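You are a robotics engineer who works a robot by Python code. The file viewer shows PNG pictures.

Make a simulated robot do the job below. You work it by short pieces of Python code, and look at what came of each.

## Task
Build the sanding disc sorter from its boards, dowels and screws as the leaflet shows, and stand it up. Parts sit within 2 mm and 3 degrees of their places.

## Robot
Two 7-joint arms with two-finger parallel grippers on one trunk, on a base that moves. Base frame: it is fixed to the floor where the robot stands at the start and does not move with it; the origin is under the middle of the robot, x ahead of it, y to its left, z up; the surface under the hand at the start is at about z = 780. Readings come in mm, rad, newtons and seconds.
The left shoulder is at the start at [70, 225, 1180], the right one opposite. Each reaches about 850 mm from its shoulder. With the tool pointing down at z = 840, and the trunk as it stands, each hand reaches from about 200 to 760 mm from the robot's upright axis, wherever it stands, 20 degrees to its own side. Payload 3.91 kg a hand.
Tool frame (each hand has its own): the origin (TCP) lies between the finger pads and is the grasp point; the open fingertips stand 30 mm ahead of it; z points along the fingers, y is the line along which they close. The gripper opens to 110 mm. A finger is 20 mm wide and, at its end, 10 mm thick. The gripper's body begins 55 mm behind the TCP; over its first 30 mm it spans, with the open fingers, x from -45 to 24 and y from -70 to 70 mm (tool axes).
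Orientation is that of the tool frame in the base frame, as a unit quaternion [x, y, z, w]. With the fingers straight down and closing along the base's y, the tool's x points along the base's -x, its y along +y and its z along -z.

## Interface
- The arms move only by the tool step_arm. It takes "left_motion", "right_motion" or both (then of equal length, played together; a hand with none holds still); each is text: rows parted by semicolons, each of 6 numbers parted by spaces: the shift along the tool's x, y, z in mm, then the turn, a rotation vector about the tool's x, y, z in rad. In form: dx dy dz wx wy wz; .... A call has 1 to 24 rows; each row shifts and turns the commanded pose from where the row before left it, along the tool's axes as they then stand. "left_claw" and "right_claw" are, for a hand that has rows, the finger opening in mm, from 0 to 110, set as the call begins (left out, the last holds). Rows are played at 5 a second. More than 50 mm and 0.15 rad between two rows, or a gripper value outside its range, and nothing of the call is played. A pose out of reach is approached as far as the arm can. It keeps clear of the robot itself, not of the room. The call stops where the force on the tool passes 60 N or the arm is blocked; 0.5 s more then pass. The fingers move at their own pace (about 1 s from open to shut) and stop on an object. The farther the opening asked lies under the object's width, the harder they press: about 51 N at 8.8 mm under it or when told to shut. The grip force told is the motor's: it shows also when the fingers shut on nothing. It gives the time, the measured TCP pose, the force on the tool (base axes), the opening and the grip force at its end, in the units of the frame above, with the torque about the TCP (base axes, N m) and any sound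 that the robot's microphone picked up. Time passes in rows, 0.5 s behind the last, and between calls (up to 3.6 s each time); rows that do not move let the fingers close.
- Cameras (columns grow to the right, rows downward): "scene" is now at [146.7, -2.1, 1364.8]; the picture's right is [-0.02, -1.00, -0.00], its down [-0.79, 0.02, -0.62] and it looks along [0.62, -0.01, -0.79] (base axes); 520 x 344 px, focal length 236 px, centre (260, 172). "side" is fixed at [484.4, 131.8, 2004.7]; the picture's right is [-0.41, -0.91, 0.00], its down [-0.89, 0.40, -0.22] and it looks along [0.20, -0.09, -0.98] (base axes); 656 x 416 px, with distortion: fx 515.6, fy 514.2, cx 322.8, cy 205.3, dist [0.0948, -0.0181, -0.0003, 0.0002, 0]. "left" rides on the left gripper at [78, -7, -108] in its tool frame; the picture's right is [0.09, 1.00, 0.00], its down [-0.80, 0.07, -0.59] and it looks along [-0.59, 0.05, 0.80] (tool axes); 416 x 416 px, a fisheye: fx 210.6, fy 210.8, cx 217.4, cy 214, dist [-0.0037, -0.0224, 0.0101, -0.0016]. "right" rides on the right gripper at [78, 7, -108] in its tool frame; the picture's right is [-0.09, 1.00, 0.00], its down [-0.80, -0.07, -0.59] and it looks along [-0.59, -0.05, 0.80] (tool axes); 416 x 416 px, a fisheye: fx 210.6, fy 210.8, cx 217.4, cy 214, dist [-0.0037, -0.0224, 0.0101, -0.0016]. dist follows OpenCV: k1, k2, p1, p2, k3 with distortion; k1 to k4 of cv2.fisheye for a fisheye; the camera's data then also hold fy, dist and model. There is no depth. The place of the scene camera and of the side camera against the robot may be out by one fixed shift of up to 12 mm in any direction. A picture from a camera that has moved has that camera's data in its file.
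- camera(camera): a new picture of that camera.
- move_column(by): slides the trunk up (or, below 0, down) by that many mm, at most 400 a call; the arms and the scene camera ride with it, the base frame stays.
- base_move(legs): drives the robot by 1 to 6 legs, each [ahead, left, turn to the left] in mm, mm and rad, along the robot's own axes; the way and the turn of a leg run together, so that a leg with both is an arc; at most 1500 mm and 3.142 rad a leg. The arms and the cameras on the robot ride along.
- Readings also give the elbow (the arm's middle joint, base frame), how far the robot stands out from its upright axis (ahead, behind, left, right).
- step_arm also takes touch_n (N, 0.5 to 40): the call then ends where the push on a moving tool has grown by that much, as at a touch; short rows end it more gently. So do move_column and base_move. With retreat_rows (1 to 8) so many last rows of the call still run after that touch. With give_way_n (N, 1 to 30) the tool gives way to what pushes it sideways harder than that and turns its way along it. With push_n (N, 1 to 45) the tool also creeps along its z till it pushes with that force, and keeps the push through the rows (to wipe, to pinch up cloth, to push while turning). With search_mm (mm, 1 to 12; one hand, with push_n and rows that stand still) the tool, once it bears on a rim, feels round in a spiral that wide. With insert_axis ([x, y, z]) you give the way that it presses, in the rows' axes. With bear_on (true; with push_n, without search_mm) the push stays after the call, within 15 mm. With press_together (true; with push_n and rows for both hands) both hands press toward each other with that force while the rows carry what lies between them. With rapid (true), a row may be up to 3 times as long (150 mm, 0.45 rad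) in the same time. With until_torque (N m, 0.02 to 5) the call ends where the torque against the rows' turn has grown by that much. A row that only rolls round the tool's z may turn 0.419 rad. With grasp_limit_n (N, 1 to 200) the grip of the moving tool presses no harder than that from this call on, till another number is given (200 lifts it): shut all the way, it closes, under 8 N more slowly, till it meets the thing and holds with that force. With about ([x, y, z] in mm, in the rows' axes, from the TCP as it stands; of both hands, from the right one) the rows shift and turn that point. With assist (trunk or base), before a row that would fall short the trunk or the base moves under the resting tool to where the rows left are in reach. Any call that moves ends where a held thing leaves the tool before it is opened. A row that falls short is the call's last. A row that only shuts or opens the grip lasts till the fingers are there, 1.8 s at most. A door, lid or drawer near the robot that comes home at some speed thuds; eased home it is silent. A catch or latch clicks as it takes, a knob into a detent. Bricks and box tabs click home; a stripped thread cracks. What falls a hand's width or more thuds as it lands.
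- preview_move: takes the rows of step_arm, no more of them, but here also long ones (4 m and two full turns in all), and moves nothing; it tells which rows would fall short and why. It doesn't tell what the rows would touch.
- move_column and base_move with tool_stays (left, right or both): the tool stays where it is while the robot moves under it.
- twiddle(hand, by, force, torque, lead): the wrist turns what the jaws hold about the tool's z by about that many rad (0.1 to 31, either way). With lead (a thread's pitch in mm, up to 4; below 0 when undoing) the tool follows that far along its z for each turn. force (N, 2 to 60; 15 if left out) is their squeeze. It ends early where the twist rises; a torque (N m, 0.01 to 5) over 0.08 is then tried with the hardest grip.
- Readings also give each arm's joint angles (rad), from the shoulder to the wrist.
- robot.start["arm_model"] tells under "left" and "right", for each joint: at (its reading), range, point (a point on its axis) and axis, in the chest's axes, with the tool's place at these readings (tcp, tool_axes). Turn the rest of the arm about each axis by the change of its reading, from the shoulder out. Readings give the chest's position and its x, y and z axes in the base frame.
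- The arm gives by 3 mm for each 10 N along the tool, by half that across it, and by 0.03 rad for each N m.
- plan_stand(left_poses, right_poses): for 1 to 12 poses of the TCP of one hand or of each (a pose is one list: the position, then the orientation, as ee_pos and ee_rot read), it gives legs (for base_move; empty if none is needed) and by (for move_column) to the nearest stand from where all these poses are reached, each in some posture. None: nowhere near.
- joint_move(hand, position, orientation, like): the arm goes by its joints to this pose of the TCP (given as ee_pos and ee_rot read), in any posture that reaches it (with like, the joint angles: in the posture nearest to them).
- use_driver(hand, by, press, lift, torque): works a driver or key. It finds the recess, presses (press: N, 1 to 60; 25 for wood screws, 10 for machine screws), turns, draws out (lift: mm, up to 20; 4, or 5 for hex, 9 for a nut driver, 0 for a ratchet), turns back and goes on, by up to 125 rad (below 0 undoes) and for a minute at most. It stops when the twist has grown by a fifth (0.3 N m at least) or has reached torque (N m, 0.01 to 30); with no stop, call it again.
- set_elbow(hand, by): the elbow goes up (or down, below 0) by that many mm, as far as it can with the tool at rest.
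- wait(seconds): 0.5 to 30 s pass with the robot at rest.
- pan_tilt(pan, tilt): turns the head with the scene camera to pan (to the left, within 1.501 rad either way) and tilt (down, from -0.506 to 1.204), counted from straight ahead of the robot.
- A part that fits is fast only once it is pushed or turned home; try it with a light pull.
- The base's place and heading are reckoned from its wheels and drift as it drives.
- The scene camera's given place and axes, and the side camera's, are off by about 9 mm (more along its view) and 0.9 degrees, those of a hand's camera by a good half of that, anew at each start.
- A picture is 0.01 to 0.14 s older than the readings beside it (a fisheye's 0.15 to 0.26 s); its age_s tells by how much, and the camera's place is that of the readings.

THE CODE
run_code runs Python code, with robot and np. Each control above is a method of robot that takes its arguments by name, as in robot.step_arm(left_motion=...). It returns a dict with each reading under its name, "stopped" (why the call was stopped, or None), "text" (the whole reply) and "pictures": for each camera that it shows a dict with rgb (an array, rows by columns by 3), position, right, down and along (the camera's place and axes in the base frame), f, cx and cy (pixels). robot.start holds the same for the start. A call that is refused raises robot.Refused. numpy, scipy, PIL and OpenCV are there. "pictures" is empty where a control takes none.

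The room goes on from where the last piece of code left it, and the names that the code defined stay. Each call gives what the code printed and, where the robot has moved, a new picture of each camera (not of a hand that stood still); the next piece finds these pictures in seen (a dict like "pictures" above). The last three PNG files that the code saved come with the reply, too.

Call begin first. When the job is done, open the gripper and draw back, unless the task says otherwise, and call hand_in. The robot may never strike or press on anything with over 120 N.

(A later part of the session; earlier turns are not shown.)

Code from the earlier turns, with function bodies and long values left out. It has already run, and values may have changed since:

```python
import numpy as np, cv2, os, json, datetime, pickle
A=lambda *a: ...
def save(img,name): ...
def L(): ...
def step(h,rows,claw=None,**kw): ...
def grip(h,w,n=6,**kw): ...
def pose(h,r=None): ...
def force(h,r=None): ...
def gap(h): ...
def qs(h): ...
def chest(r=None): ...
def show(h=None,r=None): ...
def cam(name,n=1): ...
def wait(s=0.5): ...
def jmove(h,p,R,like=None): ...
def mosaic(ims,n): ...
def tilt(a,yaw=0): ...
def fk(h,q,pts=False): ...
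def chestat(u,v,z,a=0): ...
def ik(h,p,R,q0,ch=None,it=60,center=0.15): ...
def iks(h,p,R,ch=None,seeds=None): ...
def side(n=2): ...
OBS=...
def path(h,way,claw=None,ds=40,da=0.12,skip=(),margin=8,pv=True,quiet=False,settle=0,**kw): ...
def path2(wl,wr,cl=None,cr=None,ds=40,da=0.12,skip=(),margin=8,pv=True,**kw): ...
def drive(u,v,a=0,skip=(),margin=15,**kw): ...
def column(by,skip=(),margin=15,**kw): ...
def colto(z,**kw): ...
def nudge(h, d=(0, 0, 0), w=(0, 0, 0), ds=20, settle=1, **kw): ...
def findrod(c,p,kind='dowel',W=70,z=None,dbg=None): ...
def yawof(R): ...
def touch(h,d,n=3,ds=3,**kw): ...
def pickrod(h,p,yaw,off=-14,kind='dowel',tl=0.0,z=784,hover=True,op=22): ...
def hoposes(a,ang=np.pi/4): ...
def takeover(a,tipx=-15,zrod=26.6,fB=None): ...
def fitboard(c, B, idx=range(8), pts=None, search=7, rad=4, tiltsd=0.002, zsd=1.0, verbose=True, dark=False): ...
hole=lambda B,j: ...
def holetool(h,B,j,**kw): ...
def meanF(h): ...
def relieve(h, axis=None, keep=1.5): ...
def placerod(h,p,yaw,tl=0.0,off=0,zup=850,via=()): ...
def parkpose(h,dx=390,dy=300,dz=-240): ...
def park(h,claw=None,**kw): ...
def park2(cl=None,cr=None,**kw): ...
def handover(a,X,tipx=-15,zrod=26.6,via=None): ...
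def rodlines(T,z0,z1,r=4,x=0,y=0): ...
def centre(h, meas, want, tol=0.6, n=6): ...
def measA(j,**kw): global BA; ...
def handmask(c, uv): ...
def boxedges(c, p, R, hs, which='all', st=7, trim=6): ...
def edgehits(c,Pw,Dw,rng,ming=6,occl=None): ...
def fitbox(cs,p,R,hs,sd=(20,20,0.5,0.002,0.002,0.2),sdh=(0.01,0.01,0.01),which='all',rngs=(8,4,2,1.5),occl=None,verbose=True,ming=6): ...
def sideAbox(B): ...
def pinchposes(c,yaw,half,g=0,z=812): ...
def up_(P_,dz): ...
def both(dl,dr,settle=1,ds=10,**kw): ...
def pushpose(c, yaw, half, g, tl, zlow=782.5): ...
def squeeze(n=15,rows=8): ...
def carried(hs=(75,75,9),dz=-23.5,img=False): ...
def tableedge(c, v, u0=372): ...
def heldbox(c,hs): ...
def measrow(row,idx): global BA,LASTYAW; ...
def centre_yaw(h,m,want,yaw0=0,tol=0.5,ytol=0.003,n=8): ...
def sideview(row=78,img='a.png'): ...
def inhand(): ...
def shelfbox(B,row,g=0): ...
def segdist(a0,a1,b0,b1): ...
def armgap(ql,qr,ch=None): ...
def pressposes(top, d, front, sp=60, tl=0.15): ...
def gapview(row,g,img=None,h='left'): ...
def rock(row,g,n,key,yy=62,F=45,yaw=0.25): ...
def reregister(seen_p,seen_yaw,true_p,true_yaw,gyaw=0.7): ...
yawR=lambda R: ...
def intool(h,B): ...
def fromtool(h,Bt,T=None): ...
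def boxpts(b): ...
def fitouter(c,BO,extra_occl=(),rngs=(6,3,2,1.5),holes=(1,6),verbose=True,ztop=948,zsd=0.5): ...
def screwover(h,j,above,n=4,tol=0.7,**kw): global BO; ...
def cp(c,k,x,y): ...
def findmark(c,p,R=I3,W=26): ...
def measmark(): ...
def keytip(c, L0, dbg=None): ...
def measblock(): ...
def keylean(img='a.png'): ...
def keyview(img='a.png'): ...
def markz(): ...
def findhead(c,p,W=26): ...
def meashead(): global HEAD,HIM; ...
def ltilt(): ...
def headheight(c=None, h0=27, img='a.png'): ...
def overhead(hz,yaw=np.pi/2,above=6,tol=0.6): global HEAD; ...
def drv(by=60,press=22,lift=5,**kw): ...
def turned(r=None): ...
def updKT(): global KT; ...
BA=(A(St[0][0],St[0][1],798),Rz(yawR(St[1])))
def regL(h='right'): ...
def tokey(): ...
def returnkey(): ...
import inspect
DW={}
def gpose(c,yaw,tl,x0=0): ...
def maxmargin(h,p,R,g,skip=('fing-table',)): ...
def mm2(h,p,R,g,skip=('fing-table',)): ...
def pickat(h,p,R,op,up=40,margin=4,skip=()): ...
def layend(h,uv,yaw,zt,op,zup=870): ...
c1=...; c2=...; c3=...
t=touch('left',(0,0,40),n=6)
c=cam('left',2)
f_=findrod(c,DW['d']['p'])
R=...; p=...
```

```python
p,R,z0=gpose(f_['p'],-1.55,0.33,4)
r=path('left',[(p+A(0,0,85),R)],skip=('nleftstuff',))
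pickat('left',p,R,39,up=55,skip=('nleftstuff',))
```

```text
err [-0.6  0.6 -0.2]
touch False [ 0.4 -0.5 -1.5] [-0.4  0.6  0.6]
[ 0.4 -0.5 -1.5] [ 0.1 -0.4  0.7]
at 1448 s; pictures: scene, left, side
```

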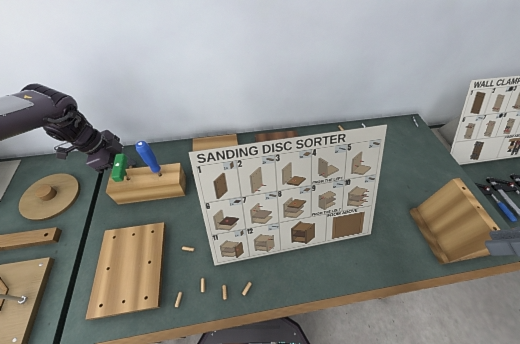

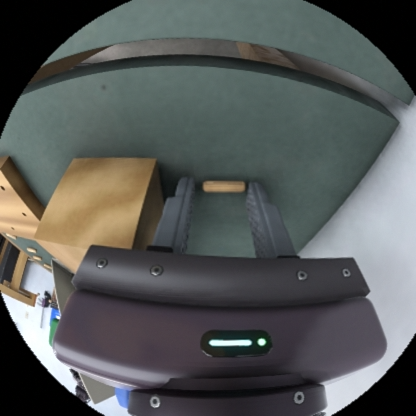

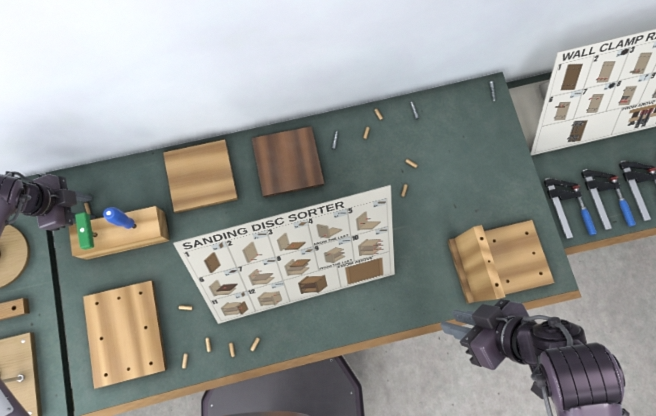

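```python
nudge('left',(0,0,1.0))
grip('left',24); print(gap('left'))
t=touch('left',(0,0,55),n=6); print(t,gap('left'))
r=path('left',[(A(838,692,945),tilt(0.33,-1.55)),(A(835,680,1030),tilt(0,-1.55)),(A(720,620,1030),tilt(0,-1.57))],skip=('nleftstuff',),margin=5)
r=drive(50,250,0)
r=path('left',[(A(440,400,930),tilt(0,-1.57))])
print(gap('left'))
layend('left',(430,320),-1.57,812.5,38)
show()
```

```text
29.1
False 29.1
29.1
touch True [430.5 321.7 812.3] [-0.4  0.2 -0.1]
left p [430.43 319.65 858.8 ] z [-0.001, -0.002, -1.0] y [1.0, -0.001, -0.001] F [-0.4  0.   0.2] M [ 0.04 -0.04  0.02] gap 38.1 0.1 q [ 1.68  0.41 -2.08  1.94 -1.09 -0.07  1.49]
right p [ 305.72 -133.81 1072.1 ] z [0.208, 0.459, -0.864] y [-0.561, 0.779, 0.28] F [ 0.4  0.2 -0.5] M [-0.03 -0.03 -0.02] gap 22.5 0.0 q [ 1.55  2.2  -1.25  2.33 -1.45  0.65  1.26]
base [52.093, 248.936, 0.002] chest z 1233.5 t 1469.6
at 1470 s; pictures: scene, right, left, side
```

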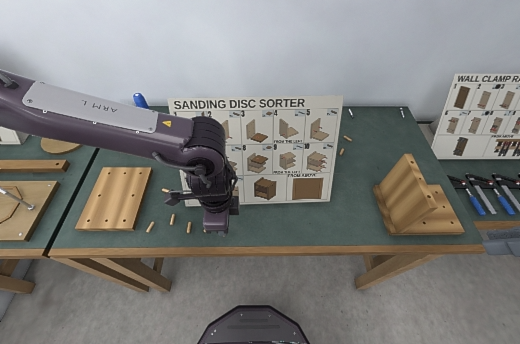

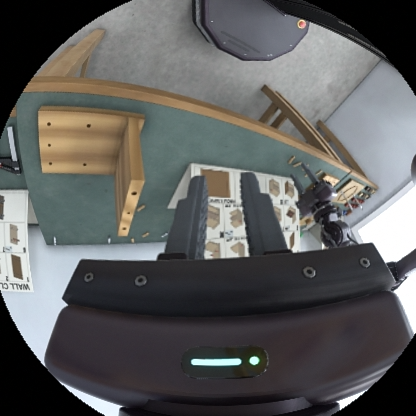

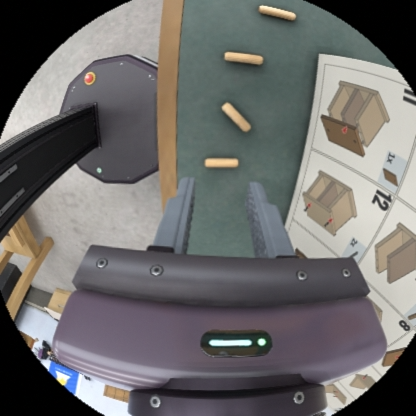

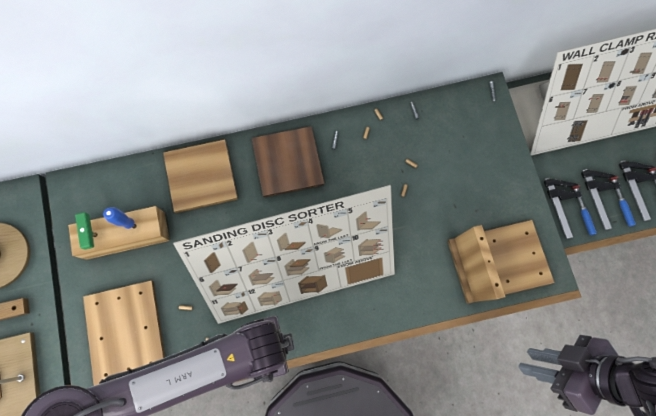

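```python
r=path('left',[(A(400,380,980),tilt(0,-0.9))],claw=22)
r=colto(1310)
r=drive(20,-90,0)
RI=tilt(0,np.pi/2)
r=path('right',[(A(400,-380,1080),tilt(0.1,1.0)),(A(490,-270,1000),RI)],claw=22)
c=cam('right',2); B=fitboard(c,BA,idx=[0,1,2,3,4],search=18)
print(BA[0],yawR(BA[1]))
show()
```

```text
board [ 496.69 -222.77  796.11] yaw 1.581 normal [0.0, -0.0004, 1.0] holes [0, 1, 2, 3, 4] px 0.04
[ 491.92 -223.15  798.  ] 1.5795319688161036
left p [ 370.18   42.53 1056.8 ] z [0.004, -0.001, -1.0] y [0.782, 0.623, 0.002] F [-0.3 -0.6 -0.5] M [-0.01  0.01 -0.01] gap 22.0 0.1 q [ 2.01  0.7  -1.99  2.29 -1.25  0.16  2.22]
right p [ 489.4  -267.16 1000.4 ] z [-0.002, -0.003, -1.0] y [-1.0, -0.002, 0.002] F [ 0.4 -0.  -0.2] M [-0.04 -0.01 -0.01] gap 22.5 0.2 q [-1.15  2.56  0.86  1.84 -1.04  0.21  1.19]
base [21.435, -92.114, -0.001] chest z 1309.4 t 1480.5
at 1480 s; pictures: scene, right, left, side
```

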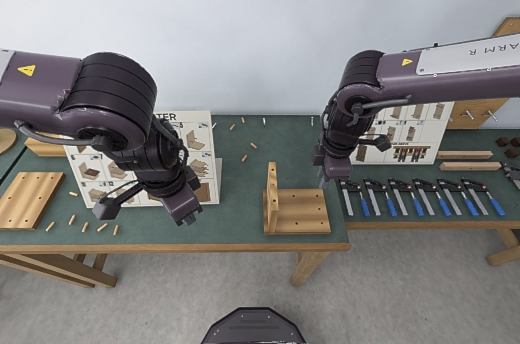

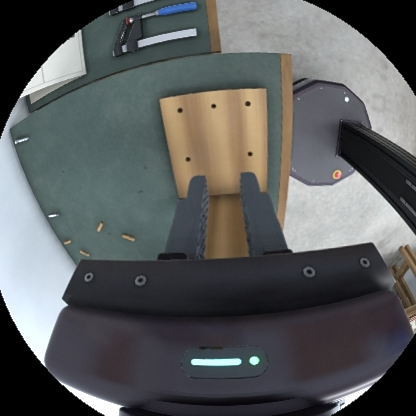

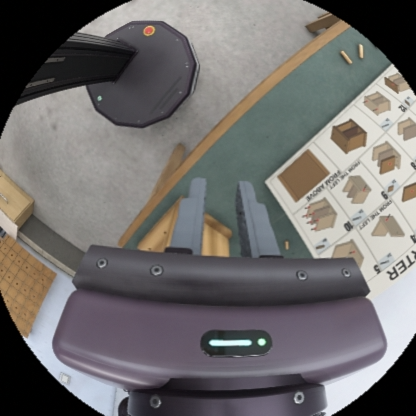

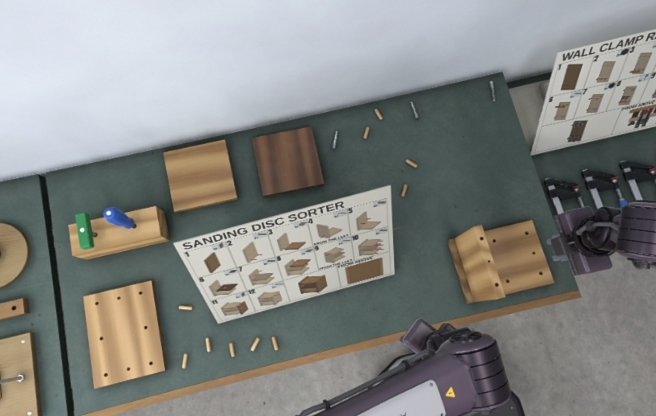

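```python
def regA(h='right',idx=(0,1,2,3,4)):
    c=cam(h,2); B=fitboard(c,BA,idx=list(idx),search=18)
    reregister(B[0],yawR(B[1]),BA[0],yawR(BA[1]),0.7)
regA()
print(L()['right_elbow'])
r=path('right',[(A(420,-380,1110),tilt(0.2,1.0))])
p,R=parkpose('right',dx=380,dy=320,dz=-190)
r=jmove('right',p,R,like=[2.1,1.66,-2.1,2.16,-1.17,0.28,1.57])
print(qs('right').round(2),L()['right_elbow'])
c=side(2)
ST={}
for k,p in dict(d=(430,320),a=(438,367),c=(436,420),f=(463,475),e=(440,525),b=(554,505)).items():
    f_=findrod(c,A(p[0],p[1],784)); print(k,None if f_ is None else (f_['p'].round(1),f_['d'].round(2),round(f_['len'],1)))
    if f_: f_.pop('im'); ST[k]=f_
r=pickrod('left',ST['d']['p'],0.0)
show()
```

```text
board [ 496.7  -222.77  796.12] yaw 1.5809 normal [0.0, -0.0004, 1.0] holes [0, 1, 2, 3, 4] px 0.04
frame shift [-4.78 -0.37  0.  ] -0.001
[197.6, -527.8, 1403.5]
[ 1.93  1.71 -1.72  2.16 -1.34  0.4   1.57] [-89.9, -612.2, 1294.5]
d (array([429.2, 323.4, 784. ]), array([-1.  , -0.07,  0.  ]), np.float64(32.0))
a (array([437.9, 367.1, 784. ]), array([-0.75,  0.67,  0.  ]), np.float64(32.0))
c (array([438.5, 419.9, 784. ]), array([-1.  , -0.01,  0.  ]), np.float64(32.0))
f (array([461.7, 469. , 784. ]), array([-1.,  0.,  0.]), np.float64(31.5))
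e (array([440.1, 525.1, 784. ]), array([-0.96,  0.29,  0.  ]), np.float64(31.6))
b (array([553.9, 504.8, 784. ]), array([0.31, 0.95, 0.  ]), np.float64(32.4))
Traceback (most recent call last):
  File "code122", line 15, in <module>
    r=pickrod('left',ST['d']['p'],0.0)
KeyError: 'last'
at 1488 s; pictures: scene, right, side
```

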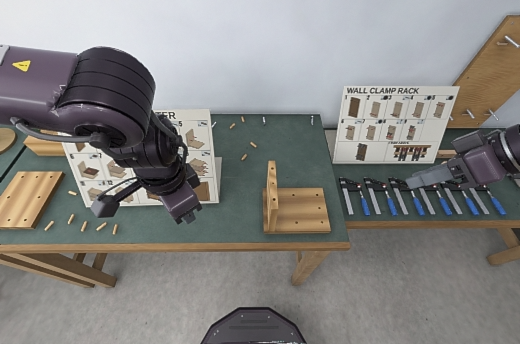

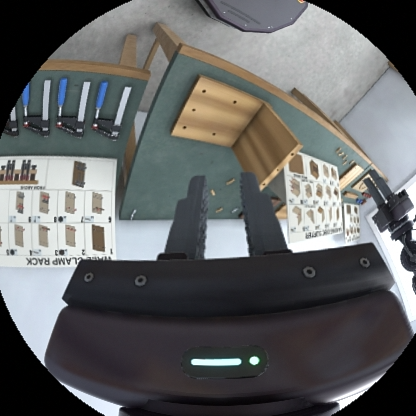

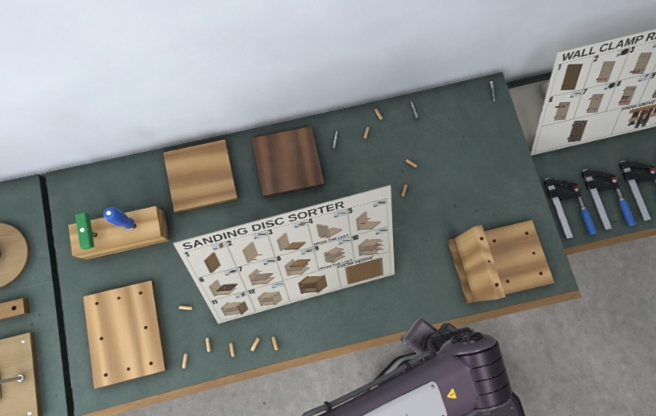

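```python
import dis, types
STG=dict(ST)
def allcodes(co):
    yield co
    for k in co.co_consts:
        if isinstance(k,types.CodeType): yield from allcodes(k)
used={}
for n,f in list(globals().items()):
    if isinstance(f,types.FunctionType) and f.__globals__ is globals():
        for co in allcodes(f.__code__):
            ins=list(dis.get_instructions(co))
            for i,x in enumerate(ins):
                if x.opname in('LOAD_GLOBAL','LOAD_NAME'):
                    used.setdefault(x.argval,set()).add(n)
                    if x.argval=='ST': print(n,[(y.opname,y.argrepr) for y in ins[i+1:i+4]])
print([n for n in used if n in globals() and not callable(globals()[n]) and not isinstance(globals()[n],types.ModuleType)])
```

```text
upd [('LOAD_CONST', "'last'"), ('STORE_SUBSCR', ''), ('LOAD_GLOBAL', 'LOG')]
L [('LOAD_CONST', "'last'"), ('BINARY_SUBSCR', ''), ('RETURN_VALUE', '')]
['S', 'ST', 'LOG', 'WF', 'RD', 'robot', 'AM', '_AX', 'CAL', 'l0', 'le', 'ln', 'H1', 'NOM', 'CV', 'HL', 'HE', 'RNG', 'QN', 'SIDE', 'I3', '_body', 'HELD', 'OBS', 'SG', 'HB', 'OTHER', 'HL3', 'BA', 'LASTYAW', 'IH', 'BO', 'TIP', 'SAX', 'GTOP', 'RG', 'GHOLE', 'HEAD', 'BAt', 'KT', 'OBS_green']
at 1488 s; pictures: none, as the robot has not moved
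```

```python
ST={}
wait(0.5)
print(STG.keys())
r=pickrod('left',STG['d']['p'],0.05)
show()
```

```text
dict_keys(['d', 'a', 'c', 'f', 'e', 'b'])
rod at [428.68 325.2  784.  ] yaw 0.07 len 32.6 wid 9.4
touch True 0.7
gap 6.1 6.1 50.8
left p [413.95 322.62 850.4 ] z [-0.004, -0.003, -1.0] y [-0.076, 0.997, -0.002] F [-1.1 -1.4  0.1] M [ 0.01 -0.01  0.01] gap 6.1 50.8 q [ 1.46  1.23 -2.09  1.64 -0.95 -0.08  2.04]
right p [ 398.74 -413.95 1120.  ] z [0.205, 0.462, -0.863] y [-0.558, 0.779, 0.284] F [-0.3 -0.5 -0.5] M [ 0.    0.   -0.01] gap 22.5 0.0 q [ 2.    1.71 -1.79  2.16 -1.35  0.39  1.56]
base [16.88, -92.003, -0.002] chest z 1306.4 t 1498.4
at 1498 s; pictures: scene, left, side
```

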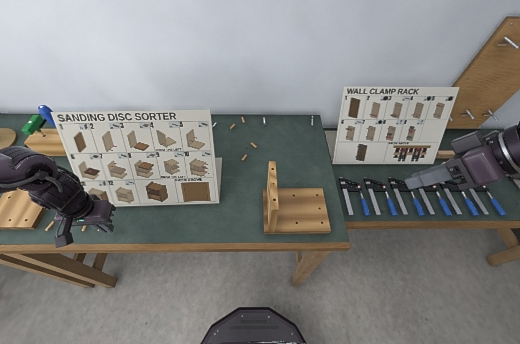

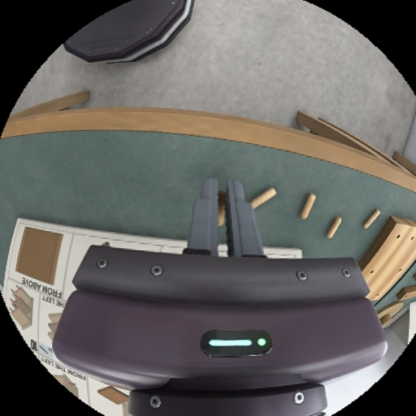

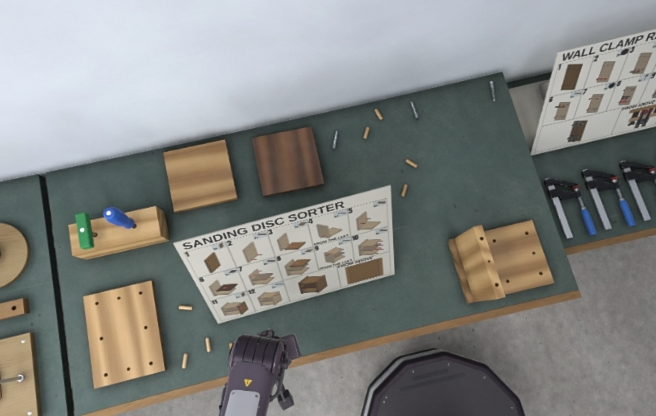

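```python
print(hoposes('left'))
def brief(f):
    out=[]
    for x in dis.get_instructions(f):
        if x.opname.startswith(('LOAD_GLOBAL','LOAD_CONST','LOAD_FAST','LOAD_ATTR','STORE_FAST','BINARY_OP','LOAD_SMALL','LOAD_DEREF','STORE_DEREF','COMPARE','RETURN','CALL')):
            s=x.argrepr.replace(' + NULL|self','').replace(' + NULL','') or str(x.argval)
            if x.opname.startswith('STORE'): s='=>'+s+';'
            if x.opname.startswith('CALL'): s='()'
            out.append(s)
    print(f.__name__,':',' '.join(out))
brief(handover); brief(centre); brief(holetool); brief(pickrod)
```

```text
(array([[ 0.  ,  1.  ,  0.  ],
       [ 0.71,  0.  , -0.71],
       [-0.71,  0.  , -0.71]]), array([[-1.  ,  0.  ,  0.  ],
       [ 0.  ,  0.71,  0.71],
       [ 0.  ,  0.71, -0.71]]))
handover : OTHER a =>b; hoposes a () =>RA, RB; A X () =>X; X, RA None None 2 zrod * - =>pA, X; RB None None 2 tipx 30 + 40 + * - =>pB; via path a, via () a, pA RA b, pB RB =>w, a; None b 26 =>cl; path2 w 'left' w 'right' cl 'left' cl 'right' () wait () gap a () 3 bool(<) Unsafe 'rod lost' () takeover a, tipx zrod () cam a 2 () cam b 2 () =>cb, ca; cb 'T' =>TB; 46 =>zt; draw toolcam cb () None 6 (180, 140, 270, 230) rodlines np zeros 3 () I3 16 46 () ('lines',) () draw ca None 6 (175, 160, 265, 250) rodlines TB 16 46 () ('lines',) () =>ims; mosaic ims 2 () None
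centre : A want () =>want; range n () =>i; meas () =>e, nn; e, want - =>d; np cross A 0 0 1 () nn () =>w; np abs d None 2 () max () tol bool(<) abs d 2 () 2.5 bool(<) np linalg norm w () 0.012 bool(<) np linalg norm d None 2 () 25 bool(>) Unsafe 'target far off %s' e % () i 0 bool(==) 1 0.6 =>g; np linalg norm w () 0.008 bool(<) w 0 * =>w; tnudge h, d A g, g 1 () * np cross w 0.8 * want () - w 0.8 * 2 ('settle',) () print 'centred' i e nn round 3 () tolist () () e None
holetool : cam h 2 () =>c; fitboard c, B kw () =>B, c; 'T' =>T, B; T 1 T hole B, j () T 0 - @ T 1 T B 1 None None 2 @ c None
pickrod : tilt tl, yaw () =>R; hover goto h A p 0 p 1 z 26 + () A 0 0 42 () + tilt 0 yaw () None None 0 5 * - R None None 2 30 * - A 0 0 -30 () + R, op 2 ('claw', 'settle') () cam h 2 () =>c; findrod c, p kind, kind 'dowel' bool(==) 70 90 z 'dbg.png' ('W', 'z', 'dbg') () =>f; f Unsafe 'rod not found' () pickyaw h, f 'd' yaw () =>y; tilt tl, y () =>R; tilt 0 y () None None 0 =>xh; print 'rod at' f 'p' 'yaw' round y 2 () 'len' round f 'len' 1 () 'wid' round f 'wid' 1 () () f 'p' xh, off * - =>tip, z; 4 - 10 abs np sin tl () () * + tip 2 tip, R None None 2 30 * - =>tcp; relto h, c 'T' tcp A 0 0 22 () + R tcp A 0 0 6 () + R ('fing-table',) ('skip',) () touch h (0, 0, -10) 2.5 2 ('ds',) () =>ok; pose h () 0 2 =>zt; print 'touch' ok round zt tcp 2 - 1 () () ok zt tcp 2 - 3 bool(>) nudge h (0, 0, 30) () Unsafe 'touch height off' () nudge h (0, 0, 0.6) 0 ('settle',) () grip h 0 6 ('n',) () gap h () =>g; nudge h (0, 0, 40) 15 ('ds',) () print 'gap' g gap h () L () h '_finger_force' + () f None
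at 1498 s; pictures: none, as the robot has not moved
```

```python
r=path('left',[(A(420,250,1000),tilt(0,-0.6))])
im=handover('left',(490,-112,1015))
save(im,'a.png') if im is not None else None
show()
```

```text
takeover err [-0.08  0.64  0.79] gapB 6.2 F [-0.53 -0.84  1.7 ] [-0.04  0.2   0.6 ]
gapB 6.2
left p [ 490.31  -65.18 1062.4 ] z [-0.0, -0.708, -0.706] y [1.0, -0.003, 0.003] F [-0.2  0.7  0.3] M [-0.03  0.01 -0.02] gap 26.1 0.1 q [ 1.61  0.83 -1.8   1.86 -0.67  0.35  1.14]
right p [ 489.47 -156.72 1060.9 ] z [0.006, 0.703, -0.711] y [-0.006, 0.711, 0.703] F [ 0.  -1.1  1.5] M [ 0.01 -0.02  0.03] gap 6.2 51.2 q [ 1.62  0.93 -1.81  1.88 -0.7   0.39  2.64]
base [16.88, -92.003, -0.002] chest z 1309.5 t 1512.5
at 1512 s; pictures: scene, right, left, side, a.png
```

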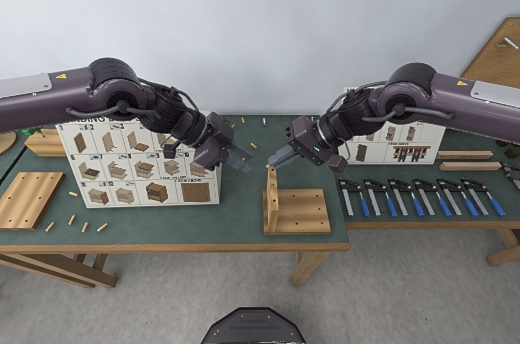

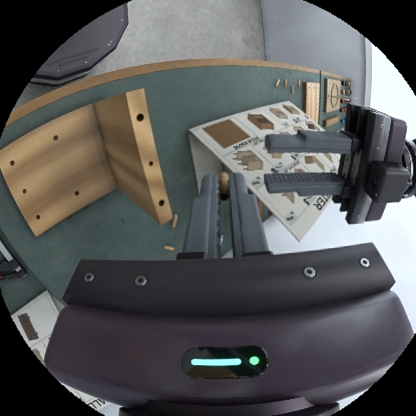

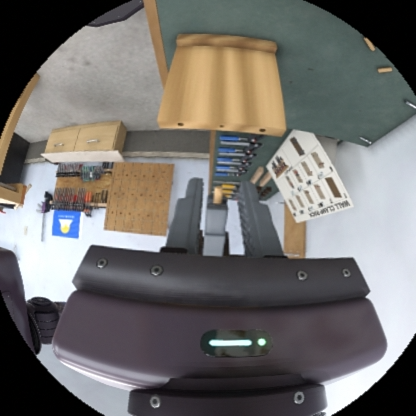

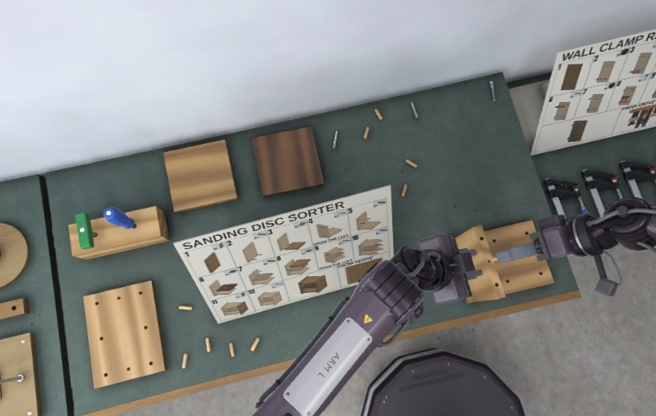

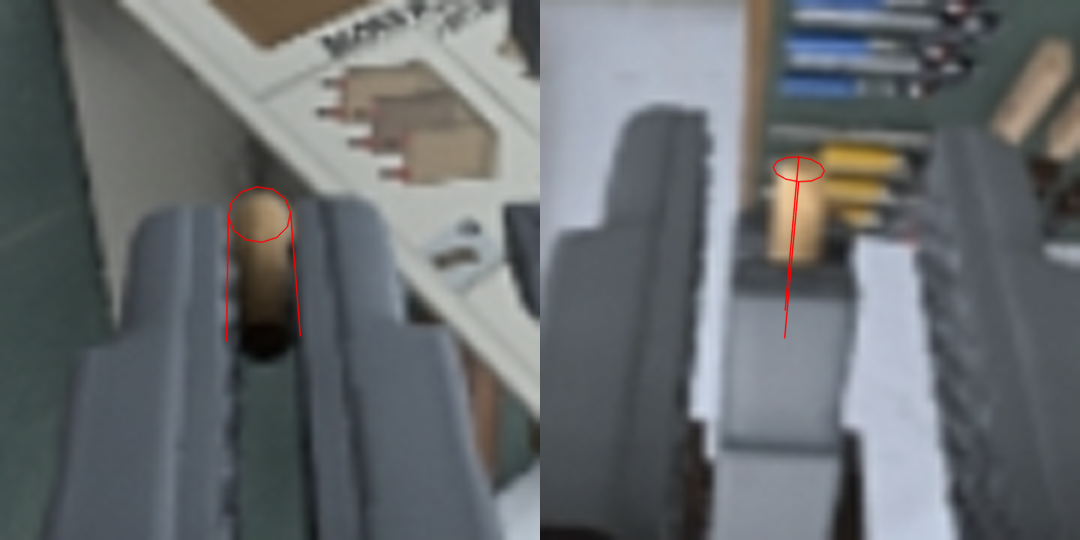

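```python
Z6=[0,0,0,0,0,0]
def pushz(h,n,rows=8):
    step(h,[Z6]*rows,push_n=n)
    return pose(h)[0][2],force(h)
def startdowel(hp,meas,zsafe,want=(0.7,0,53),Rt=None):
    Rt=RI if Rt is None else Rt
    path('right',[(A(hp[0],hp[1]-25,zsafe),Rt),(A(hp[0],hp[1],hp[2]+75),Rt),(A(hp[0],hp[1],hp[2]+56),Rt)],margin=5,settle=1)
    e=centre('right',meas,want)
    z0=pose('right')[0][2]-e[2]     # z of the hole's mouth
    t=touch('right',(0,0,-(e[2]-46)-9),n=5,ds=2)
    d=46-(pose('right')[0][2]-z0)
    print('touch',t,'entered',round(d,1),'F',force('right').round(1),'mouth z',round(z0,1))
    return z0,d
def finishdowel(z0):
    for n in (12,20):
        z,F=pushz('right',n); print(' push',n,'tip depth',round(46-(z-z0),1),F.round(1))
    relieve('right'); grip('right',22,n=4)
    nudge('right',(0,0,z0+30+26-pose('right')[0][2])); grip('right',0,n=4)
    t=touch('right',(0,0,-12),n=4,ds=2); print(' top',t,round(pose('right')[0][2]-30-z0,1))
    z,F=pushz('right',35,10); relieve('right'); print(' after push',round(pose('right')[0][2]-30-z0,1),F.round(1),force('right').round(1))
    nudge('right',(0,0,6))
    t=touch('right',(0,0,-10),n=3,ds=1.5); hgt=pose('right')[0][2]-30-z0; print(' stands',t,round(hgt,1))
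    nudge('right',(0,0,30))
    return hgt
r=path('left',[(A(450,60,1060),tilt(0.3,-1.2))],claw=22)
print(hole(BA,3),hole(BA,4))
z0,d=startdowel(hole(BA,3),measA(3,idx=[0,1,2,3,4]),1040)
```

```text
[ 539.91 -222.73  798.  ] [ 443.92 -223.56  798.  ]
centred 0 [ 1.03 -0.27 54.12] [0.001, 0.002, -1.0]
touch True entered 4.2 F [-0.7  1.2 -2. ] mouth z 797.2
at 1522 s; pictures: scene, right, left, side
```

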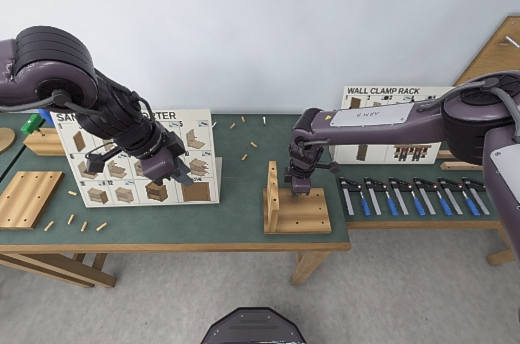

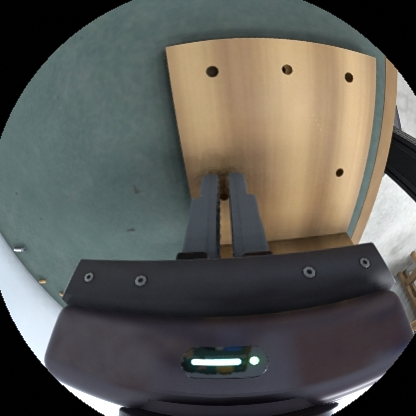

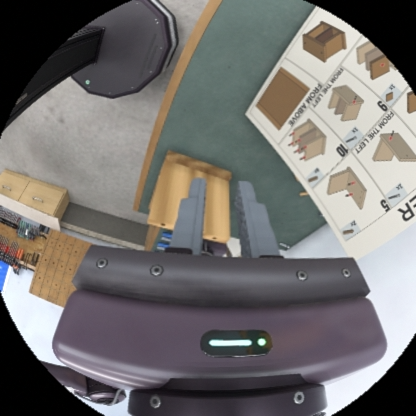

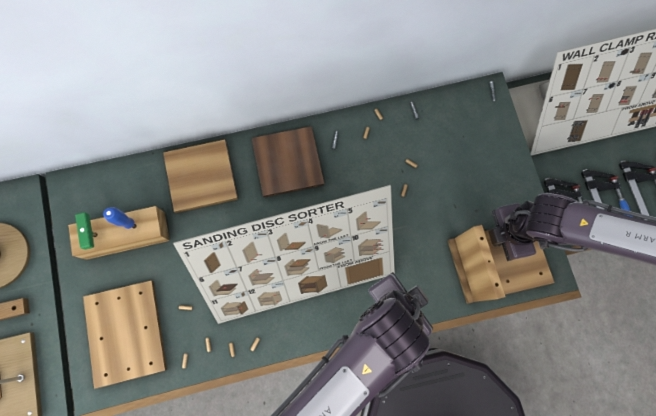

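```python
h3=finishdowel(z0)
show()
```

```text
push 12 tip depth 6.1 [-2.6 -0.3 11.1]
 push 20 tip depth 8.5 [-4.2 -0.3 20.1]
 top True 20.4
 after push 18.3 [-5.3 -5.7 34.2] [ 1.6 -0.1  1.8]
 stands True 18.5
left p [ 449.55   61.65 1060.9 ] z [0.11, -0.274, -0.956] y [0.932, 0.363, 0.003] F [-0.8  0.  -0.1] M [0.   0.03 0.  ] gap 22.1 0.1 q [ 1.85  0.98 -1.86  2.11 -1.14  0.12  1.52]
right p [ 539.63 -223.51  876.  ] z [-0.003, -0.0, -1.0] y [-1.0, 0.003, 0.003] F [-0.4  0.2 -0.2] M [ 0.    0.03 -0.04] gap 0.3 38.6 q [ 1.57  0.36 -2.15  1.35 -1.    0.12  1.03]
base [16.88, -92.003, -0.002] chest z 1306.2 t 1539.5
at 1539 s; pictures: scene, right, side
```

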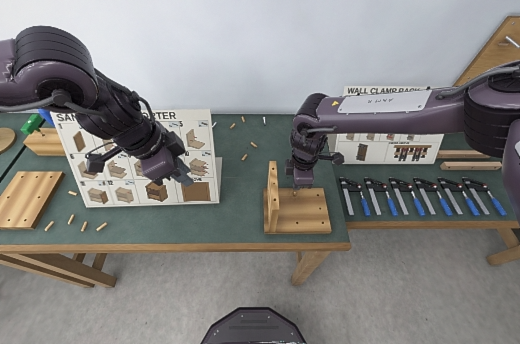

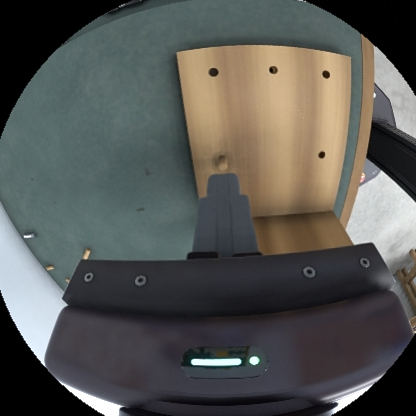

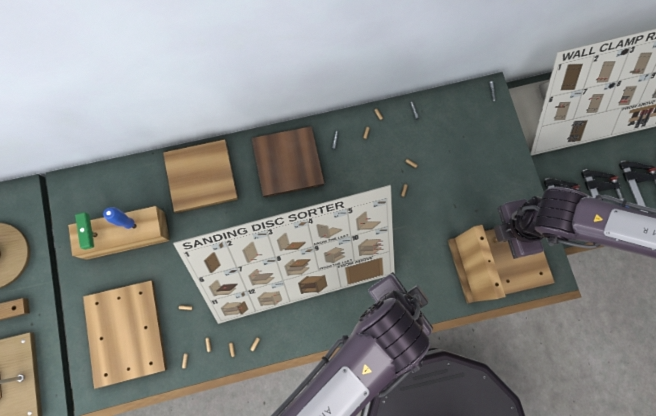

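```python
ztop=h3+z0
nudge('right',(0,-25,-35)); t=touch('right',(0,0,-18),n=3,ds=1.5); print('board',t,round(pose('right')[0][2]-30,1),'stands',round(ztop-(pose('right')[0][2]-30),1))
nudge('right',(0,0,40))
def rightaway(z=1040):
    p=pose('right')[0]
    path('right',[(A(p[0],p[1]-15,z),RI),(A(470,-300,z+30),tilt(0.3,1.0))],claw=26,margin=5)
def fetch(k,yaw,X=(490,-112,1015),**kw):
    path('left',[(A(420,max(250,STG[k]['p'][1]-80),1000),tilt(0,-0.6))],claw=22)
    pickrod('left',STG[k]['p'],yaw,**kw)
    path('left',[(A(420,250,1000),tilt(0,-0.6))])
    im=handover('left',X)
    path('left',[(A(450,60,X[2]+45),tilt(0.3,-1.2))],claw=22)
    return im
rightaway()
im=fetch('a',-0.73); save(im,'a.png')
z0,d=startdowel(hole(BA,4),measA(4,idx=[0,1,2,4]),1040)
```

```text
board True 798.0 stands 17.7
rod at [437.38 368.97 784.  ] yaw -0.72 len 32.6 wid 9.2
touch True -0.3
gap 6.1 6.1 50.8
takeover err [-1.17  0.48  0.38] gapB 6.3 F [ 1.21  0.99 -0.2 ] [-0.54 -0.33 -1.4 ]
gapB 6.3
centred 3 [ 0.34  0.05 52.64] [-0.0, -0.001, -1.0]
touch True entered 4.8 F [-0.1 -0.2 -3.5] mouth z 797.3
at 1579 s; pictures: scene, right, side, a.png
```

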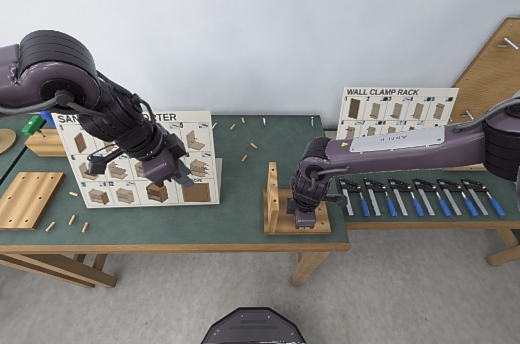

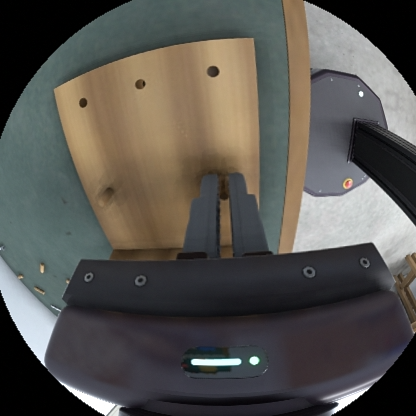

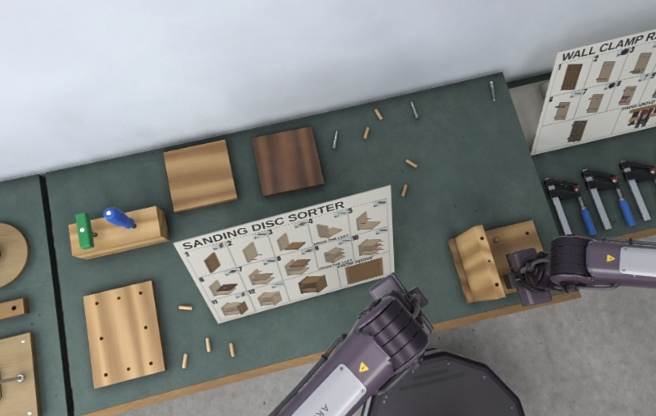

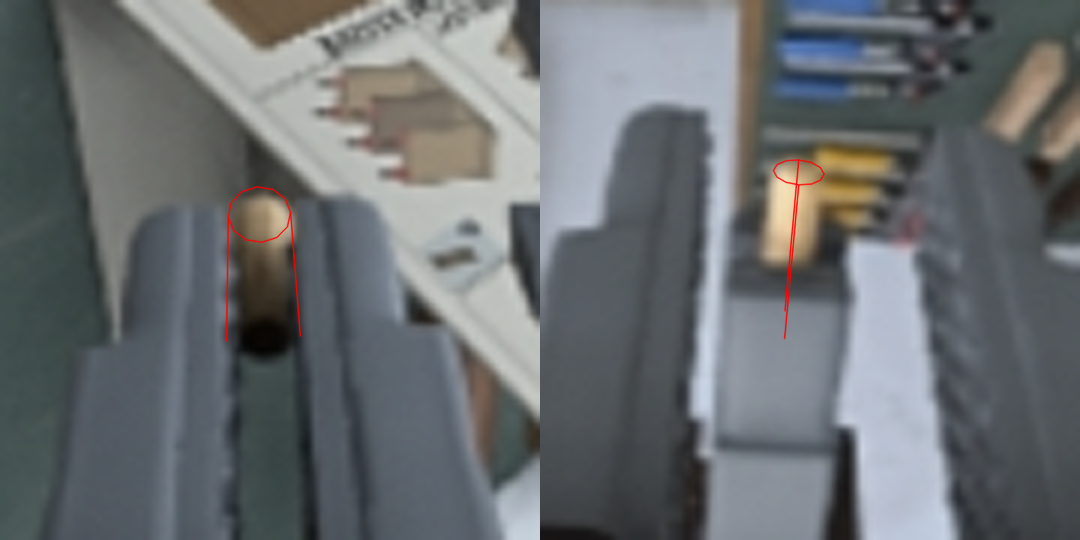

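```python
h4=finishdowel(z0); print('top z',h4+z0)
rightaway()
brief(pinchposes); brief(squeeze); brief(carried); brief(up_); brief(both); brief(drive); brief(column)
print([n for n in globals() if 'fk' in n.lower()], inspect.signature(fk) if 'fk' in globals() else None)
```

```text
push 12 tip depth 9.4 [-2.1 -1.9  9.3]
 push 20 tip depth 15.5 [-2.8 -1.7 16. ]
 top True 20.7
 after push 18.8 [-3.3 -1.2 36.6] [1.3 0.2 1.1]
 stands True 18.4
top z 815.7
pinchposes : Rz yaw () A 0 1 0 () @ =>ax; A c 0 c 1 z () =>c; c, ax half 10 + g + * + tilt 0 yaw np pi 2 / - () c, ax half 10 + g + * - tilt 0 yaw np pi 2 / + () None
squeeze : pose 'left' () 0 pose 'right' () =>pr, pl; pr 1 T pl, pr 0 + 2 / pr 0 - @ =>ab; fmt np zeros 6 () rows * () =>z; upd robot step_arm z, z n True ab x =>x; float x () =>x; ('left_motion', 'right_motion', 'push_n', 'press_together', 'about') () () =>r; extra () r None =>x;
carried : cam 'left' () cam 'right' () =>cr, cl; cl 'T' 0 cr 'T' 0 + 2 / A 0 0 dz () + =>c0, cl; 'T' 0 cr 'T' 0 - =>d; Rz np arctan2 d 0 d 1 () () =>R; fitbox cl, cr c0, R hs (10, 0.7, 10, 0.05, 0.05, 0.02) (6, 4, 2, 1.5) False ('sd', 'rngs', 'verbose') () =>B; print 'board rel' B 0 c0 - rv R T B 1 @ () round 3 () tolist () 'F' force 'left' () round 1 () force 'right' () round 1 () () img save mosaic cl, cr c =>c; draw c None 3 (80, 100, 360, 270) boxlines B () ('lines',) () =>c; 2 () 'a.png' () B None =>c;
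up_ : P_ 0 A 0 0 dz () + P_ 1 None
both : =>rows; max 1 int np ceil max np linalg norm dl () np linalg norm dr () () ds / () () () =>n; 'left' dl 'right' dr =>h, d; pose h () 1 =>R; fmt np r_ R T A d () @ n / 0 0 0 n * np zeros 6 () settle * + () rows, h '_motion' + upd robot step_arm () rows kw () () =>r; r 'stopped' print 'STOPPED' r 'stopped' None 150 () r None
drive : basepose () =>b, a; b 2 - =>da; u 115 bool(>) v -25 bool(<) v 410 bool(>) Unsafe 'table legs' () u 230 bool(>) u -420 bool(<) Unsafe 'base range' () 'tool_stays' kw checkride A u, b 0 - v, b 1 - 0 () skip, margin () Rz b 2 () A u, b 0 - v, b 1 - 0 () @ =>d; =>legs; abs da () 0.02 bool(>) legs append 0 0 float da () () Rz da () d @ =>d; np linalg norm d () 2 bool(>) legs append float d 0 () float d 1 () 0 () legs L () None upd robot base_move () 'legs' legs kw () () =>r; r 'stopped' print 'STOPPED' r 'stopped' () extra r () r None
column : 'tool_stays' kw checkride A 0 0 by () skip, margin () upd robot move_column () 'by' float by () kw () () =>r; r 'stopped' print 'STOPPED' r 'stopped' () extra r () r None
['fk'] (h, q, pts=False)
at 1601 s; pictures: scene, right, side
```

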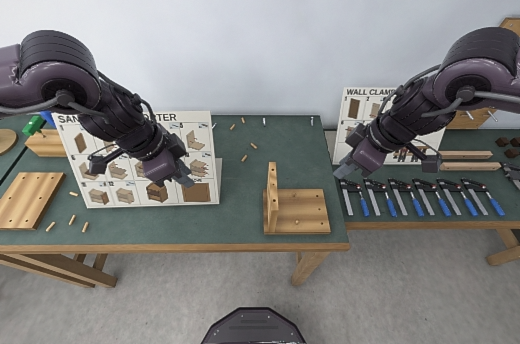

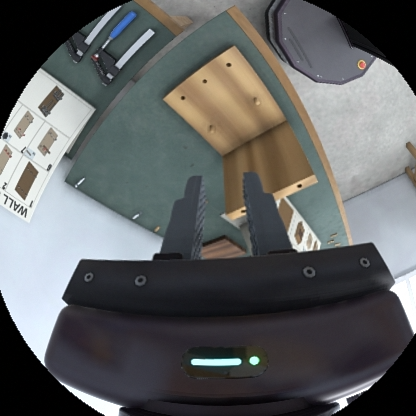

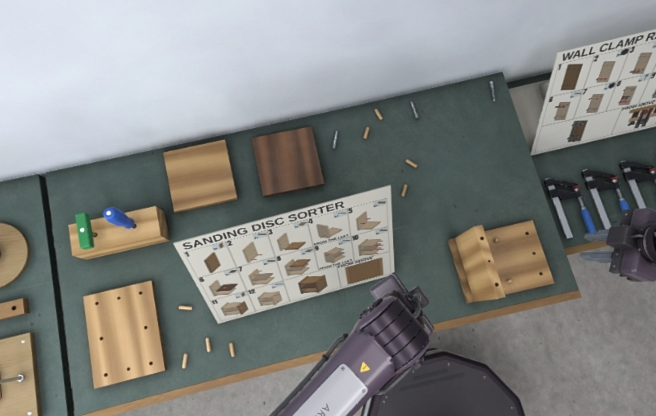

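```python
brief(fk); brief(ik); brief(iks); brief(chestat); brief(path2)
q=qs('left'); o=fk('left',q,True); print([np.round(x,0) for x in o])
```

```text
fk : AM h =>m; np eye 3 () =>R; np zeros 3 () =>t; =>out; =>axs; range 7 () =>i; _AX h i =>a; np array m 'point' i () =>p; _rod a, q i m 'at' i - () =>Ri; out append R, p @ t + () axs append R, a @ () R, p Ri, p @ - @ t + =>t, R; Ri @ =>R; R np array m 'tcp' () @ t + =>p, R; np array m 'tool_axes' () T @ =>Rt; pts p, Rt np array out () np array axs () None p, Rt None
ik : ch chest () =>c, Rc; Rc T A p () c - @ =>pt, Rc; T R @ =>Rt; np array q0 float () =>q; RNG mean 1 () =>mid; RNG None None 1 RNG None None 0 - 2 / =>half; range it () =>k; fk h, q True () =>pp; =>RR; =>P_; =>Ax; np r_ pt, pp - 300 / rv Rt RR T @ () =>e; np vstack np cross Ax pp P_ - () T 300 / Ax T () =>J; np ones 7 () =>free; range 2 () =>rep; J free * =>Jf; Jf T np linalg inv Jf Jf T @ 0.0001 np eye 6 () * + () @ =>Jp; q, mid - half / =>s; s 7 ** free * k, it 8 - bool(<) center 0 * =>g; Jp e @ np eye 7 () Jp Jf @ - g @ free * + =>dq; q RNG None None 0 1e-06 + <= dq 0 < & q RNG None None 1 1e-06 - >= dq 0 > & | =>hit; hit any () 0 free hit np abs dq () max () =>m; m 0.3 bool(>) dq 0.3 m / *= =>dq; np clip q dq + RNG None None 0 RNG None None 1 () =>q; m 0.002 bool(<) np abs e () max () 0.001 bool(<) fk h, q () =>pp; =>RR; np linalg norm pt, pp - () 300 np linalg norm rv Rt RR T @ () () * + =>err; q err np min np minimum q RNG None None 0 - RNG None None 1 q - () () None
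iks : =>out; seeds QN QN A 1 1 1 1 1 1 -1 () * A 1.0 1.0 -1.2 1.6 -0.3 -0.8 1.2 () A 1.0 1.0 -1.2 1.6 -0.3 -0.8 -1.5 () A 0.5 0.4 -0.3 1.6 0 -0.5 0 () =>q0; ik h, p R, q0 ch () =>q; =>e, m; e 2 bool(<) any q <code object <genexpr> at 0x7f7d49959140, file "<string>", line 40> out () () out append q round float m () 2 () () sorted out <code object <lambda> at 0x7f7d49953910, file "<string>", line 41> ('key',) () None
chestat : A u, v z () Rz a () A 5 0 0 () @ + Rz a () None
path2 : len wl () len wr () bool(==) ('left', 'right') h =>h, h; pose h () =>h; =>cur; dict cur () =>st; ('left', 'right') =>ps; ('left', 'right') =>ws; zip wl, wr () =>a, b; =>tg; 'left' a 'right' b =>h; =>q; =>Q; q cur h 0 A q () Q cur h 1 Q tg h max cur da ds tg <code object <genexpr> at 0x7f7d4a0c75a0, file "<string>", line 73> tg () () =>n; tg =>h, ps; h interp cur h tg h () 'n' n () += ws, h append tg h () tg =>cur; ps h =>h, h; torows st, h ps, h () () =>rows; =>h; len rows 'left' () =>n; 'left' cl 'right' cr =>h; =>c; check h, ps h None None max 1 n 12 // () ps, h -1 + max gap h () c 0 () skip, margin () pv robot preview_move () ps h =>h, h; '_motion' + fmt n 24 bool(<=) rows h torows st, h ws, h () () () =>h; () 'text' =>t; t startswith 'every' () Unsafe t () range 0 n 24 () =>i; ps h =>h, h; '_motion' + fmt rows h i i 24 + () =>a; =>h; cl cl, a 'left_claw' cr cr, a 'right_claw' upd robot step_arm () a kw () () =>r; r 'stopped' print 'STOPPED' r 'stopped' None 150 () extra r () r None ps =>h; pose h () =>pm; =>Rm; np linalg norm pm cur h 0 - () =>e; np linalg norm rv Rm T cur h 1 @ () () =>ea; e 5 bool(>) ea 0.03 bool(>) print 'SHORT' h pm cur h 0 - round ea 3 () () extra r () r None =>h; =>h; =>h; =>h;
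[array([ 426.,  151., -247.]), array([[-0.,  1.,  0.],
       [ 1.,  0., -0.],
       [-0.,  0., -1.]]), array([[  65.,  155.,    0.],
       [  65.,  225.,    0.],
       [ 114.,  300.,    9.],
       [ 244.,  465.,   27.],
       [ 391.,  221.,    6.],
       [ 405.,  203.,  -66.],
       [ 411.,  188., -118.]]), array([[ 0., -1.,  0.],
       [-0.,  0.,  1.],
       [-1., -1., -0.],
       [ 0.,  0., -1.],
       [-1., -0., -0.],
       [-0.,  1., -0.],
       [-0.,  0.,  1.]])]
at 1601 s; pictures: none, as the robot has not moved
```

```python
def boxd(P,b):
    c0,Rb,hs=b; d=np.abs((P-c0)@Rb)-hs
    return (np.linalg.norm(np.maximum(d,0),axis=1)+np.minimum(d.max(1),0)).min()
def armclear(h,q=None,ch=None):
    q=qs(h) if q is None else q; ch=chest() if ch is None else ch
    P=fk(h,q,True)[2]@ch[1].T+ch[0]
    s=np.linspace(0,1,12)[:,None]
    segs=[(P[1]+(P[3]-P[1])*s,70),(P[3]+(P[4]-P[3])*s,55),(P[3][None],80),(P[4]+(P[5]-P[4])*s,50)]
    out={k:min(boxd(S_,b)-rad for S_,rad in segs) for k,b in OBS.items()}
    k=min(out,key=out.get); return round(out[k]),k,P[3].round(0).tolist()
c=side(3)
BD=fitbox([c],A(841,202,789),np.eye(3),(75,75,9))
print(BD[0],yawR(BD[1]))
PL,PR=pinchposes(BD[0],yawR(BD[1]),75,8,812.3)
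print(PL[0],PR[0],mm2('left',*PL,66,skip=('fing-table','dark')),mm2('right',*PR,66,skip=('fing-table','dark')))
q0={'left':A(1.7,0.5,-2.1,1.3,-1.1,0.2,1.0),'right':A(1.7,0.5,-2.1,1.3,-1.1,0.2,1.0)}
for bu in (230,270,310):
    for cz,dz in ((1150,0),(1200,0),(1250,0),(1430,290)):
        ch=chestat(bu,202,cz,0); o=[]
        for h,P_ in (('left',PL),('right',PR)):
            q,e,m=ik(h,P_[0]+A(0,0,dz),P_[1],q0[h],ch)
            o.append((round(e,1),round(m,2),armclear(h,q,ch)))
        print(bu,cz,dz,o,q.round(2))
```

```text
box [843.27 203.3  781.21] turn [0.0001, 0.0003, -0.0206] size [150. 150.  18.] n 82 med px 0.08 inl 1.0
[843.27 203.3  781.21] -0.020575279363749057
[845.19 296.28 812.3 ] [841.36 110.32 812.3 ] (29.0, 'arm-leaf') (30, '')
230 1150 0 [(np.float64(0.0), np.float64(0.24), (28, 'leaf', [601.0, 433.0, 1155.0])), (np.float64(0.0), np.float64(0.24), (24, 'leaf', [600.0, -31.0, 1156.0]))] [ 1.62  0.09 -2.06  0.85 -1.22  0.35  0.84]
230 1200 0 [(np.float64(0.0), np.float64(0.25), (35, 'leaf', [598.0, 419.0, 1164.0])), (np.float64(0.0), np.float64(0.25), (31, 'leaf', [599.0, -18.0, 1166.0]))] [ 1.48  0.05 -2.    0.7  -1.21  0.26  0.75]
230 1250 0 [(np.float64(0.0), np.float64(0.3), (38, 'leaf', [589.0, 387.0, 1176.0])), (np.float64(0.0), np.float64(0.29), (35, 'leaf', [589.0, 11.0, 1176.0]))] [ 1.34 -0.05 -1.99  0.47 -1.18  0.25  0.64]
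230 1430 290 [(np.float64(0.0), np.float64(0.24), (52, 'wall', [600.0, 434.0, 1443.0])), (np.float64(0.0), np.float64(0.24), (56, 'wall', [600.0, -32.0, 1444.0]))] [ 1.64  0.09 -2.08  0.87 -1.23  0.37  0.85]
270 1150 0 [(np.float64(0.0), np.float64(0.27), (47, 'leaf', [636.0, 473.0, 1170.0])), (np.float64(0.0), np.float64(0.27), (42, 'leaf', [636.0, -70.0, 1171.0]))] [ 1.67  0.22 -2.04  1.16 -1.19  0.26  0.99]
270 1200 0 [(np.float64(0.0), np.float64(0.28), (52, 'wall', [637.0, 467.0, 1179.0])), (np.float64(0.0), np.float64(0.29), (48, 'leaf', [637.0, -64.0, 1180.0]))] [ 1.52  0.2  -1.98  1.05 -1.18  0.17  0.91]
270 1250 0 [(np.float64(0.0), np.float64(0.3), (51, 'wall', [633.0, 454.0, 1187.0])), (np.float64(0.0), np.float64(0.3), (52, 'leaf', [633.0, -51.0, 1188.0]))] [ 1.38  0.16 -1.91  0.9  -1.16  0.08  0.81]
270 1430 290 [(np.float64(0.0), np.float64(0.27), (52, 'wall', [636.0, 474.0, 1458.0])), (np.float64(0.0), np.float64(0.27), (56, 'wall', [635.0, -71.0, 1458.0]))] [ 1.69  0.22 -2.05  1.17 -1.2   0.28  1.  ]
310 1150 0 [(np.float64(0.0), np.float64(0.29), (52, 'wall', [670.0, 501.0, 1178.0])), (np.float64(0.0), np.float64(0.28), (56, 'wall', [670.0, -98.0, 1178.0]))] [ 1.69  0.31 -2.02  1.38 -1.18  0.19  1.1 ]
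310 1200 0 [(np.float64(0.0), np.float64(0.3), (52, 'wall', [672.0, 497.0, 1187.0])), (np.float64(0.0), np.float64(0.3), (56, 'wall', [672.0, -93.0, 1187.0]))] [ 1.55  0.3  -1.98  1.29 -1.16  0.09  1.04]
310 1250 0 [(np.float64(0.0), np.float64(0.32), (47, 'wall', [669.0, 489.0, 1194.0])), (np.float64(0.0), np.float64(0.32), (51, 'wall', [669.0, -85.0, 1194.0]))] [ 1.4   0.27 -1.92  1.17 -1.15  0.    0.94]
310 1430 290 [(np.float64(0.0), np.float64(0.27), (52, 'wall', [669.0, 502.0, 1464.0])), (np.float64(0.0), np.float64(0.27), (56, 'wall', [669.0, -99.0, 1464.0]))] [ 1.71  0.32 -2.02  1.4  -1.2   0.2   1.11]
at 1601 s; pictures: none, as the robot has not moved
```

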